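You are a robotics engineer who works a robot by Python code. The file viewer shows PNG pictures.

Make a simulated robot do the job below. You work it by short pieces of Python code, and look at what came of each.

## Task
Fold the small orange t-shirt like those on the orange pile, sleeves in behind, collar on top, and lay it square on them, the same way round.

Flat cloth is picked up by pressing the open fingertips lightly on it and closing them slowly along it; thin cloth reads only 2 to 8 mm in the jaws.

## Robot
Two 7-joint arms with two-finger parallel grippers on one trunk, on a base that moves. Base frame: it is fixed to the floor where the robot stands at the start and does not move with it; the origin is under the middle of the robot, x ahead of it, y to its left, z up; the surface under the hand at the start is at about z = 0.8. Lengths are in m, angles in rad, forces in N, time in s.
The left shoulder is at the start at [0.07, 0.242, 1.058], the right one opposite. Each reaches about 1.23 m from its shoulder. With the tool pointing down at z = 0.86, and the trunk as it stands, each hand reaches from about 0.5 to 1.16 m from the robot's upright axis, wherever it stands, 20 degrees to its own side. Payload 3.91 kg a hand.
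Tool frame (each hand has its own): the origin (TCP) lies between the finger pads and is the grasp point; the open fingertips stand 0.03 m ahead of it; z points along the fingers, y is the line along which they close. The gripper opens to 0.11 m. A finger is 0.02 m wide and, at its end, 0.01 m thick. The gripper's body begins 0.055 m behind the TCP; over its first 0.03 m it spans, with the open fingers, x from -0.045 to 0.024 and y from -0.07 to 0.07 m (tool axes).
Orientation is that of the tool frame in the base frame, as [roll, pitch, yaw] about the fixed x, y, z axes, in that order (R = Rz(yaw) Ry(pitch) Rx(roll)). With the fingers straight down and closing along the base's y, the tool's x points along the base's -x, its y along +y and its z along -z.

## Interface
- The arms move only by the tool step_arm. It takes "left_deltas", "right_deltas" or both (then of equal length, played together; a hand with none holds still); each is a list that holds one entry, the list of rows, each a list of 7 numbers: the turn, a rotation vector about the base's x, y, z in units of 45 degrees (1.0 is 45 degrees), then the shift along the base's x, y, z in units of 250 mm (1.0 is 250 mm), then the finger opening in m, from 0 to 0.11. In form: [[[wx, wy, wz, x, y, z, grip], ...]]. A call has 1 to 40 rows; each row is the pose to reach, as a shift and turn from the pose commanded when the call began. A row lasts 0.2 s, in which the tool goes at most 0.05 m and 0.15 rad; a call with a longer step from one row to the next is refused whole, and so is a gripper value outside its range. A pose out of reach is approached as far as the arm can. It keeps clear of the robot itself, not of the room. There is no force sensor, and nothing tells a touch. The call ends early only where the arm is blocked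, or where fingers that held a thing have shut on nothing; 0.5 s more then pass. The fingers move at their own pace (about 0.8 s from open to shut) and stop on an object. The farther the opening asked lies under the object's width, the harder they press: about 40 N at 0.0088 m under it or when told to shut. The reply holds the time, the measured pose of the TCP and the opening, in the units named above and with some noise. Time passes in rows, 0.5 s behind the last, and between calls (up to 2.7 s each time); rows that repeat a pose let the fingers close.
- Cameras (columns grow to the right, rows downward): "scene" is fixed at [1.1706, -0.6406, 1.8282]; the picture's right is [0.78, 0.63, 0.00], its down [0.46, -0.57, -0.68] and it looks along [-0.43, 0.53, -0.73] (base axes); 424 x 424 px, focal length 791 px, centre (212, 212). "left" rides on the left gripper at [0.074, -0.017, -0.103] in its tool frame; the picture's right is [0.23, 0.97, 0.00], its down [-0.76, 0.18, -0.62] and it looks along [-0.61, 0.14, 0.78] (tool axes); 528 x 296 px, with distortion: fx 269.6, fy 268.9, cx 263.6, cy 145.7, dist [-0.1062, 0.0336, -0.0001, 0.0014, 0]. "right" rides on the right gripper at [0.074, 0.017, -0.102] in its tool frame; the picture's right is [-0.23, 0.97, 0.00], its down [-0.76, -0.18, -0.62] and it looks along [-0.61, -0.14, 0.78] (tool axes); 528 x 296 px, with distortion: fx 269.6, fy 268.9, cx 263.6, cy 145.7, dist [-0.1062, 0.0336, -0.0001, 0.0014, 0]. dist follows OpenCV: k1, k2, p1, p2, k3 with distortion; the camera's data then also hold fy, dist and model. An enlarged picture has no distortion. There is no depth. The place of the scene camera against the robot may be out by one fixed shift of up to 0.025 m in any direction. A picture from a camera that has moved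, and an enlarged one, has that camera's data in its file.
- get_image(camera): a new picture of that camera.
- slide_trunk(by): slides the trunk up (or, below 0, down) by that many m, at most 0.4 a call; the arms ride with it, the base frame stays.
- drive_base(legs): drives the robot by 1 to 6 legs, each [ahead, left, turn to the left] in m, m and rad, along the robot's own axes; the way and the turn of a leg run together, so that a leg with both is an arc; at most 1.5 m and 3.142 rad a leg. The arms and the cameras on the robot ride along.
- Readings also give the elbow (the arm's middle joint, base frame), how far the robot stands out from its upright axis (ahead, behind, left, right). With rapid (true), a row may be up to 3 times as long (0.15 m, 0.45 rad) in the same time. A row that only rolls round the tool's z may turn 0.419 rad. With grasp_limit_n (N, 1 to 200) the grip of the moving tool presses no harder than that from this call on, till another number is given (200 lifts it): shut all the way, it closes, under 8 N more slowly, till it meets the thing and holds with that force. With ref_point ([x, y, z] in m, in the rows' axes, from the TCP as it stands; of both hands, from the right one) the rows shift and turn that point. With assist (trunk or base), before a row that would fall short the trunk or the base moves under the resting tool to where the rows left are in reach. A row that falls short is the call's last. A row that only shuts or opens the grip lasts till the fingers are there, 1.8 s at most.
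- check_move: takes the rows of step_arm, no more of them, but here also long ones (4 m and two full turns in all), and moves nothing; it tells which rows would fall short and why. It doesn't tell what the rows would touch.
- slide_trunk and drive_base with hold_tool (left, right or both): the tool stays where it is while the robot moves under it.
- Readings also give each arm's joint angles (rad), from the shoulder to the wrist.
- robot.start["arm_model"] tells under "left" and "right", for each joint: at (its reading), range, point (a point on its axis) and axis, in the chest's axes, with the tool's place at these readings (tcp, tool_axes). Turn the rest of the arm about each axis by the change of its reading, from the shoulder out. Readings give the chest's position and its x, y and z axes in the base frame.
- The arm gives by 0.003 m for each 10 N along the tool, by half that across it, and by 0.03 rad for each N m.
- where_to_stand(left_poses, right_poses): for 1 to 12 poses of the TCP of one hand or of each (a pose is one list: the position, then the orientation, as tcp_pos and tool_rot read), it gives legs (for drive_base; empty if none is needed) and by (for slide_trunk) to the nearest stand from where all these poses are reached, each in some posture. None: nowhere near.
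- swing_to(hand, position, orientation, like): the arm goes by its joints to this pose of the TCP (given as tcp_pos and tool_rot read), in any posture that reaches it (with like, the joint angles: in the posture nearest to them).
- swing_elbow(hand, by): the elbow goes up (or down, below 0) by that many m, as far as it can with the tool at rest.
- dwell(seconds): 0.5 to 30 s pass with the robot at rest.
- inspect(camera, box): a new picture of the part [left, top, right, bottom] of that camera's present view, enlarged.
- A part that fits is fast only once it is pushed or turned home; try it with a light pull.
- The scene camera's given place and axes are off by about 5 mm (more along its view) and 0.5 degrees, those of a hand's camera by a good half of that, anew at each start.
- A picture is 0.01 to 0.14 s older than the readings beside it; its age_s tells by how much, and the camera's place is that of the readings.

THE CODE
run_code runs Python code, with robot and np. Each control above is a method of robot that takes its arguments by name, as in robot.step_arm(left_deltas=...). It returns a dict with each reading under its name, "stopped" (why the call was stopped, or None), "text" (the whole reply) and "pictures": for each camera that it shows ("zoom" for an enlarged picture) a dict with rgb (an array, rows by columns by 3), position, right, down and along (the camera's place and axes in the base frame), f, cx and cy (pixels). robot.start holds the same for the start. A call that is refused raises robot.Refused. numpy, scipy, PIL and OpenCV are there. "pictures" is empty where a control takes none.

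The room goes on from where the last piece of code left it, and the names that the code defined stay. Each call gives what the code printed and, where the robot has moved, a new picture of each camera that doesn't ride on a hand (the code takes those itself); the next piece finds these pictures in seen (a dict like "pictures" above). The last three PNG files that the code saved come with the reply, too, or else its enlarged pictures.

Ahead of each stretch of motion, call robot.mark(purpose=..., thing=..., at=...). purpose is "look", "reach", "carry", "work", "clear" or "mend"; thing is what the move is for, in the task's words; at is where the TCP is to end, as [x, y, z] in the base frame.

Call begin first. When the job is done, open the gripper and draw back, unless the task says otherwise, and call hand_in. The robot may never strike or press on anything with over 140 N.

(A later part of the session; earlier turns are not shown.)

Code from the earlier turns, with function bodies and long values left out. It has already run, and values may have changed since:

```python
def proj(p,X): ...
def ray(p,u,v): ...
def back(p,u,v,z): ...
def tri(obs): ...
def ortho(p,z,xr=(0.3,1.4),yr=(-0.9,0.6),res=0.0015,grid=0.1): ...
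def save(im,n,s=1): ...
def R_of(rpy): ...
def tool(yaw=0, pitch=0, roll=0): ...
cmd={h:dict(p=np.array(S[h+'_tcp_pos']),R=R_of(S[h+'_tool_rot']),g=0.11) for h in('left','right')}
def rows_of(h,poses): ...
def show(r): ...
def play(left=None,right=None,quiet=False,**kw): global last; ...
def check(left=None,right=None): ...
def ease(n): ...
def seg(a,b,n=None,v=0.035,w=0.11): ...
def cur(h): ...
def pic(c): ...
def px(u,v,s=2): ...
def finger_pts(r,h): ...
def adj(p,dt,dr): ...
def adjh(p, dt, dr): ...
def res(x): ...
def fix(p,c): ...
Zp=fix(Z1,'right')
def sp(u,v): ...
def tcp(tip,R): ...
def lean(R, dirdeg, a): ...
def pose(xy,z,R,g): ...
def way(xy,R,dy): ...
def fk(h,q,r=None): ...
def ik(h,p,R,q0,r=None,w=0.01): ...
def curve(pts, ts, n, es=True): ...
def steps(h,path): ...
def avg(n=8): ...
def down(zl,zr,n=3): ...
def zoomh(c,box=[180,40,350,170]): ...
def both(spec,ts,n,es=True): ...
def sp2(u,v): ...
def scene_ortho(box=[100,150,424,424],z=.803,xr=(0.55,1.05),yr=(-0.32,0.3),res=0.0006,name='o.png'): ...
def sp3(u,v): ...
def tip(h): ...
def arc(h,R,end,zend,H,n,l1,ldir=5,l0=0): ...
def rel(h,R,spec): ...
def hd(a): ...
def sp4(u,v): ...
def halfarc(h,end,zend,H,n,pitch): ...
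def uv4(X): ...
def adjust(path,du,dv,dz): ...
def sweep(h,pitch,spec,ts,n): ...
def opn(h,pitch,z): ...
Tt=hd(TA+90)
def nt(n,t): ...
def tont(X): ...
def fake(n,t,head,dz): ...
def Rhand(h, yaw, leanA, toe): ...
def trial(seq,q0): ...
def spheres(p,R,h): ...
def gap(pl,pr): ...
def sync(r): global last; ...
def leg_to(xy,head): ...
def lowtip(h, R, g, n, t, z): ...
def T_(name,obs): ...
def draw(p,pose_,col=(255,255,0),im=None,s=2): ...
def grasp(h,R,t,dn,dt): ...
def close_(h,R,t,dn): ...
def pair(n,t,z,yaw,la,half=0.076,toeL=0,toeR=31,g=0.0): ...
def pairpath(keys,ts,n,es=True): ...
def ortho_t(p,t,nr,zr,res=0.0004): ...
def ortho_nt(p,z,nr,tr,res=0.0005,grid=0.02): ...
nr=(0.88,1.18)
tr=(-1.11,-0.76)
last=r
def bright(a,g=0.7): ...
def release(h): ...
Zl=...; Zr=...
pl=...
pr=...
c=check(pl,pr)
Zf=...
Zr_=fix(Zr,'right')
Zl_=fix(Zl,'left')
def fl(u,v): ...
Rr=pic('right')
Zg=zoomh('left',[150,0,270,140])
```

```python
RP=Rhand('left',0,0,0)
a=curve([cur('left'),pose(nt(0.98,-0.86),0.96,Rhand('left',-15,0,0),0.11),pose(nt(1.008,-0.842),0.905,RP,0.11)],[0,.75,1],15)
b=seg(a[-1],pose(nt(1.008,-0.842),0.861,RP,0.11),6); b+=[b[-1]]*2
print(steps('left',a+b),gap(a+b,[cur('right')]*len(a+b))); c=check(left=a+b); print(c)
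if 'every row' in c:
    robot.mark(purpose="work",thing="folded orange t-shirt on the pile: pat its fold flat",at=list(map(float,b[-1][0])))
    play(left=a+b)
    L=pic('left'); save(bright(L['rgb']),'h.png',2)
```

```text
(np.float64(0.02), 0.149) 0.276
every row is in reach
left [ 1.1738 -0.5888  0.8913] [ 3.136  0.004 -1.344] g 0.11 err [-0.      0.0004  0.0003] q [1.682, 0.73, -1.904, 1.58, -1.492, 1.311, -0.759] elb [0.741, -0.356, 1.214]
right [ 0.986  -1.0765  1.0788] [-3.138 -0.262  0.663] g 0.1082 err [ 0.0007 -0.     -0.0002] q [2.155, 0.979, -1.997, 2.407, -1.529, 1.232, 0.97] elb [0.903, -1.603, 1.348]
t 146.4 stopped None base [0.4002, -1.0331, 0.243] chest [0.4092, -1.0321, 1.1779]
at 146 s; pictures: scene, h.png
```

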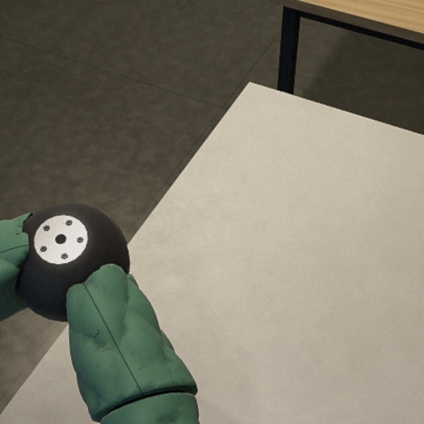

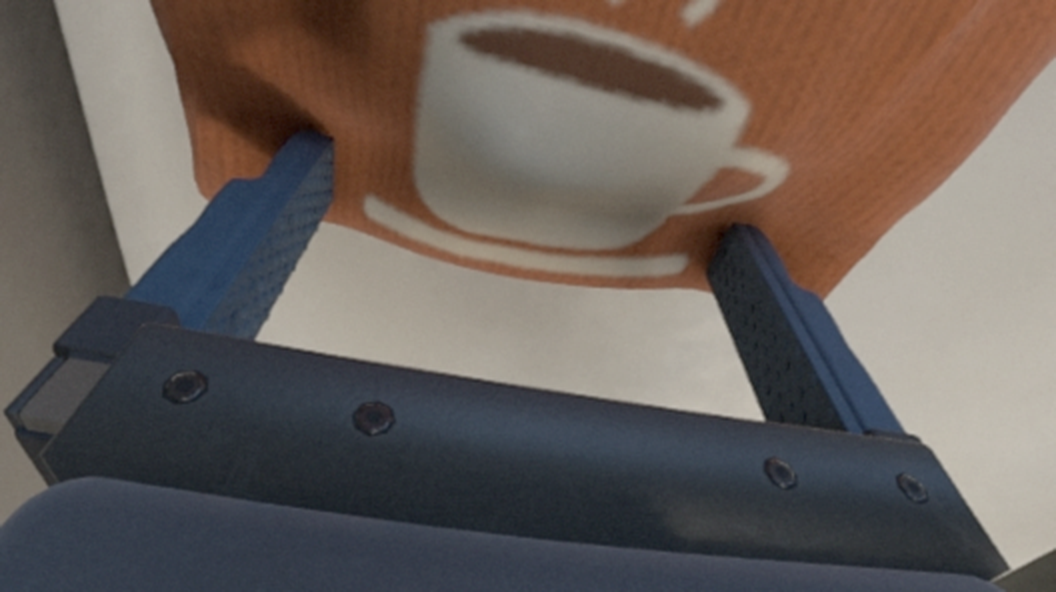

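```python
b=seg(cur('left'),pose(nt(1.008,-0.842),0.856,RP,0.11),2); b+=[b[-1]]
robot.mark(purpose="work",thing="folded orange t-shirt on the pile: pat its fold flat",at=list(map(float,b[-1][0])))
r=play(left=b)
e=r['left_tcp_pos'][2]-cmd['left']['p'][2]; z2=0.860+max(0,e-0.001)
a=curve([cur('left'),pose(nt(1.008,-0.843),0.893,RP,0.11),pose(nt(1.008,-0.867),0.905,RP,0.11),pose(nt(1.008,-0.892),0.893,RP,0.11),pose(nt(1.008,-0.893),z2,RP,0.11)],[0,.3,.5,.68,1],13); a+=[a[-1]]
robot.mark(purpose="work",thing="folded orange t-shirt on the pile: pat it flat over the sleeves",at=list(map(float,a[-1][0])))
play(left=a)
u=curve([cur('left'),pose(nt(1.006,-0.893),0.91,RP,0.11),pose(nt(1.0,-0.97),0.99,Rhand('left',-8,0,0),0.11)],[0,.35,1],9)
robot.mark(purpose="clear",thing="folded orange t-shirt on the pile",at=list(map(float,u[-1][0])))
play(left=u)
La=pic('left')
u=curve([cur('left'),pose(nt(0.86,-0.94),1.07,Rhand('left',-75,0,0),0.11)],[0,1],12)
print(steps('left',u),gap(u,[cur('right')]*len(u)))
robot.mark(purpose="clear",thing="folded orange t-shirt on the pile",at=list(map(float,u[-1][0])))
play(left=u)
Lb=pic('left')
save(bright(np.vstack([La['rgb'],Lb['rgb']])),'h.png',2)
Lf=fix(Lb,'left')
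uv=proj(Lf,np.array([np.r_[nt(n_,t_),z_] for n_ in(0.89,1.13) for t_ in(-0.79,-1.08) for z_ in (0.80,0.87)])); box=[max(0,int(uv[:,0].min())),max(0,int(uv[:,1].min())),int(uv[:,0].max()),int(uv[:,1].max())]
Zf2=fix(zoomh('left',box),'left'); save(bright(Zf2['rgb'][::-1,::-1]),'z1.png',2)
save(np.hstack([ortho_nt(Zf2,.868,nr,tr),ortho_nt(Zp,.84,nr,tr)]),'o.png')
```

```text
left [ 1.1738 -0.5893  0.8868] [ 3.138  0.004 -1.344] g 0.11 err [-0.     -0.0001  0.0008] q [1.677, 0.728, -1.904, 1.578, -1.496, 1.307, -0.757] elb [0.742, -0.356, 1.212]
right [ 0.986  -1.0765  1.0788] [-3.138 -0.262  0.663] g 0.1082 err [ 0.0007 -0.     -0.0002] q [2.155, 0.979, -1.997, 2.407, -1.529, 1.232, 0.97] elb [0.903, -1.603, 1.348]
t 147.1 stopped None base [0.4002, -1.0331, 0.243] chest [0.4091, -1.0321, 1.1779]
left [ 1.1856 -0.6386  0.8899] [ 3.138  0.004 -1.344] g 0.11 err [ 0.0001  0.0002 -0.0001] q [1.676, 0.661, -1.899, 1.576, -1.492, 1.306, -0.696] elb [0.769, -0.379, 1.216]
right [ 0.986  -1.0769  1.0785] [-3.138 -0.262  0.663] g 0.1082 err [ 0.0007 -0.0004 -0.0005] q [2.152, 0.979, -2.0, 2.407, -1.536, 1.229, 0.972] elb [0.903, -1.602, 1.349]
t 150.2 stopped None base [0.4002, -1.0331, 0.243] chest [0.4094, -1.0325, 1.1802]
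left [ 1.1955 -0.7156  1.0204] [ 3.14   0.    -1.477] g 0.11 err [0.0002 0.     0.0004] q [1.798, 0.583, -1.822, 1.597, -1.391, 1.438, -0.742] elb [0.792, -0.412, 1.276]
right [ 0.9861 -1.0769  1.0787] [-3.138 -0.262  0.663] g 0.1082 err [ 0.0008 -0.0004 -0.0003] q [2.155, 0.979, -1.997, 2.407, -1.529, 1.232, 0.97] elb [0.903, -1.602, 1.348]
t 152.6 stopped None base [0.4002, -1.0331, 0.243] chest [0.4097, -1.0327, 1.1779]
(np.float64(0.017), 0.124) 0.236
left [ 1.0521 -0.7186  1.0996] [ 3.138  0.    -2.651] g 0.11 err [-0.0001 -0.0002 -0.0004] q [1.871, 0.771, -1.714, 1.948, -1.356, 1.555, -1.733] elb [0.709, -0.347, 1.296]
right [ 0.9861 -1.0767  1.0788] [-3.138 -0.262  0.663] g 0.1082 err [ 0.0008 -0.0002 -0.0002] q [2.154, 0.979, -1.998, 2.405, -1.531, 1.23, 0.969] elb [0.903, -1.602, 1.348]
t 155.5 stopped None base [0.4002, -1.0331, 0.243] chest [0.4085, -1.0325, 1.1782]
at 156 s; pictures: scene, h.png, z1.png, o.png
```

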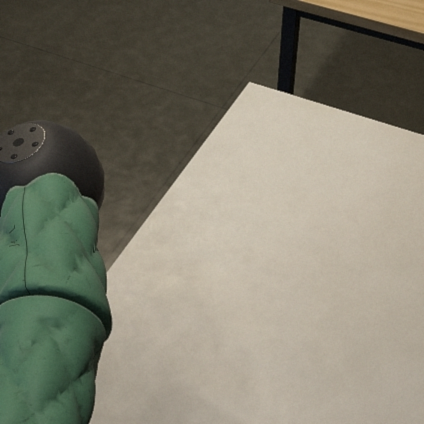

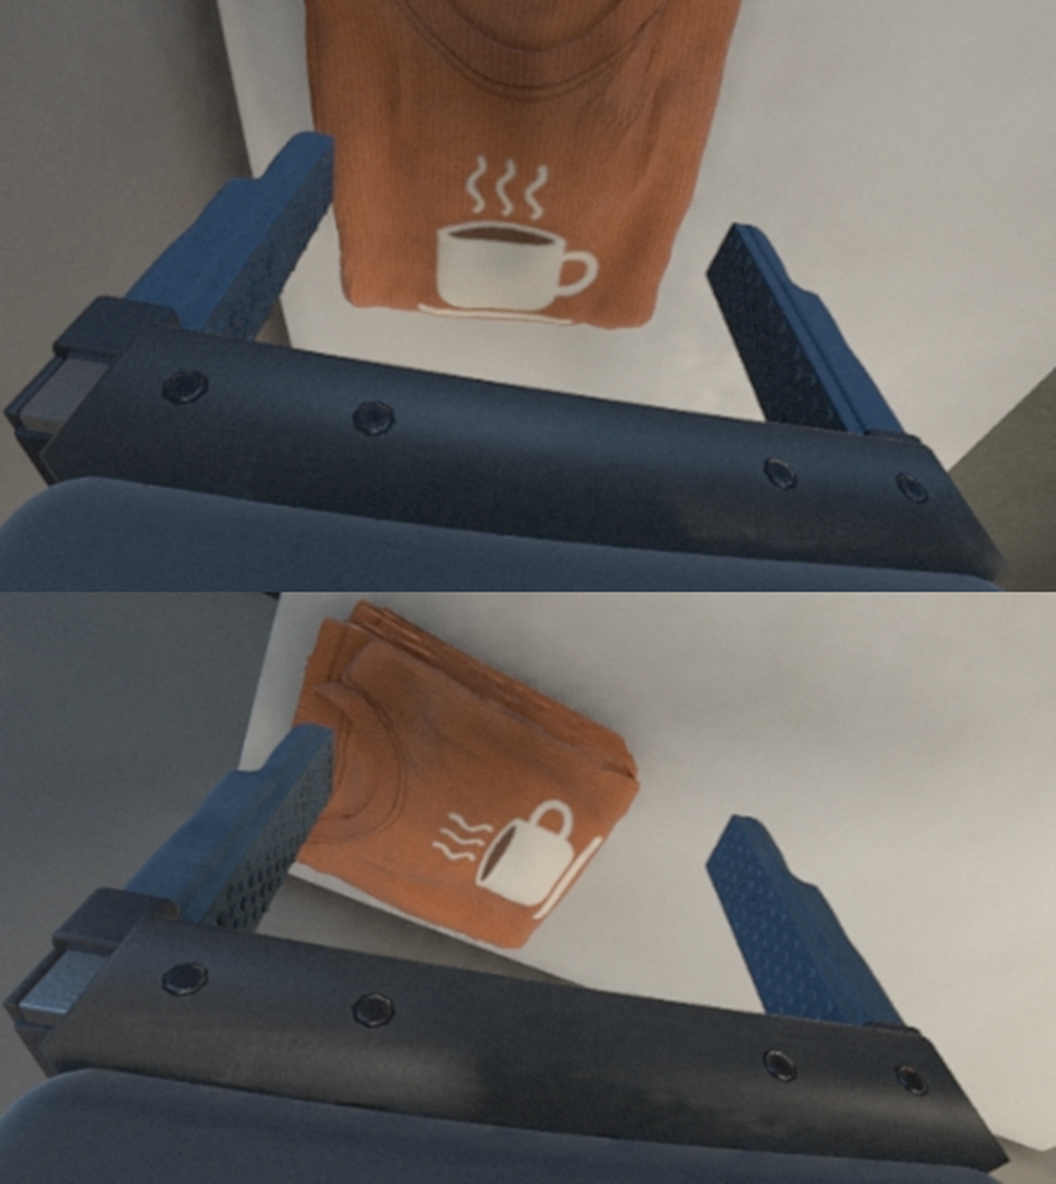

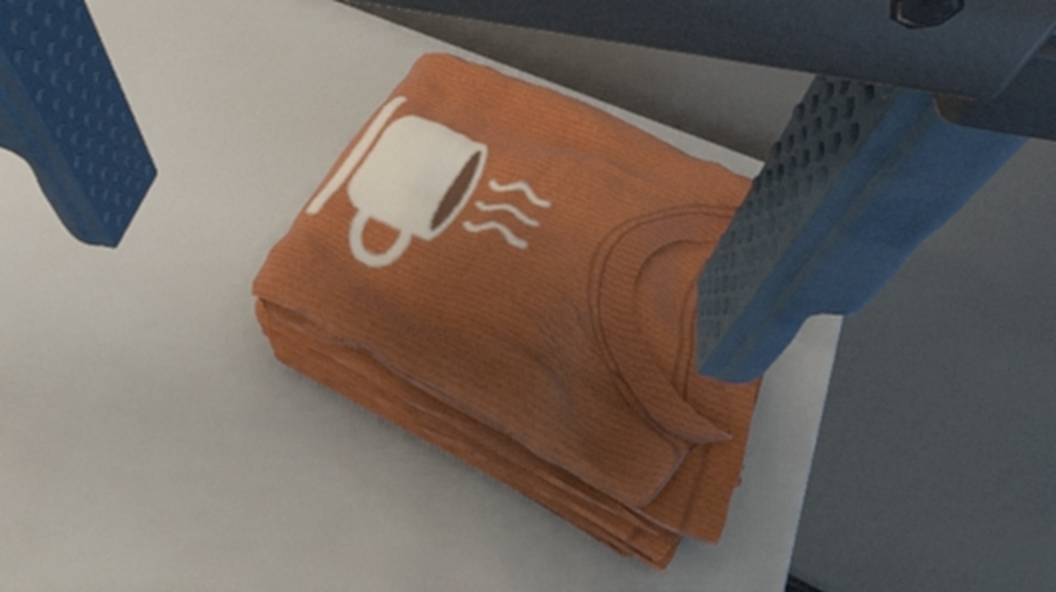

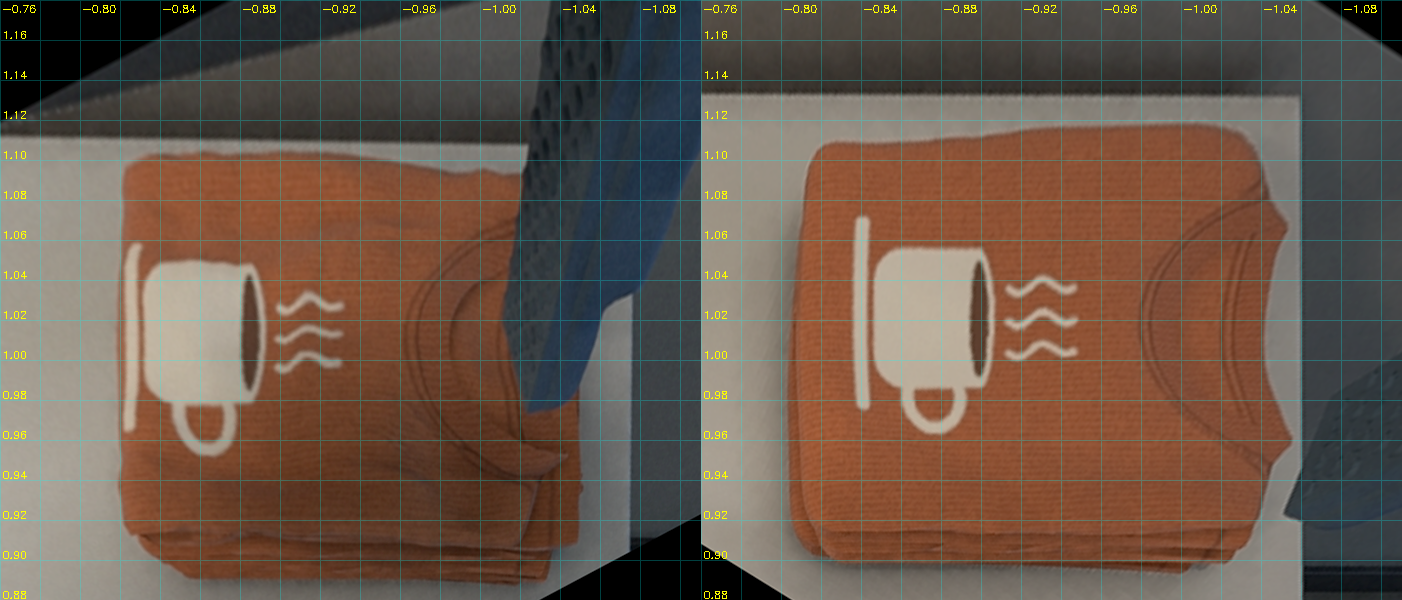

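```python
Laf=fix(La,'left')
T_('cup rim handle side',[(Zf2,*fl(428,240)),(Laf,*px(565,240))])
T_('cup rim other side',[(Zf2,*fl(487,146)),(Laf,*px(438,229))])
T_('handle',[(Zf2,*fl(372,266)),(Laf,*px(599,270))])
T_('saucer handle end',[(Zf2,*fl(311,212)),(Laf,*px(571,321))])
T_('steam end',[(Zf2,*fl(525,245)),(Laf,*px(544,168))])
T_('near fold corner',[(Zf2,*fl(254,290)),(Laf,*px(648,324))])
T_('far fold corner',[(Zf2,*fl(428,55)),(Laf,*px(351,303))])
print(last['left_grip_width'],last['right_grip_width'],tont(tip('left')),tip('left')[2],tont(tip('right')),tip('right')[2])
```

```text
cup rim handle side [ 0.9723 -0.889 ] 0.8799 [array([0. , 0.1]), array([ 0. , -0.1])]
cup rim other side [ 1.0395 -0.8896] 0.8792 [array([0.1, 0.2]), array([ 0.1, -0.2])]
handle [ 0.9496 -0.87  ] 0.8764 [array([0.6, 1.2]), array([ 0.6, -1. ])]
saucer handle end [ 0.9605 -0.8294] 0.8774 [array([-0.2, -0.3]), array([-0.1,  0.2])]
steam end [ 0.9884 -0.9322] 0.8853 [array([0.1, 0.2]), array([ 0.1, -0.2])]
near fold corner [ 0.9122 -0.8285] 0.8746 [array([-0.3, -0.4]), array([-0.2,  0.4])]
far fold corner [ 1.0947 -0.8257] 0.8699 [array([0.1, 0.4]), array([ 0.2, -0.3])]
0.11 0.1082 [ 0.86 -0.94] 1.07 [ 0.72 -1.27] 1.05
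at 156 s; pictures: none, as the robot has not moved
```

Request:
hand_in()

```text
Handed in.
```

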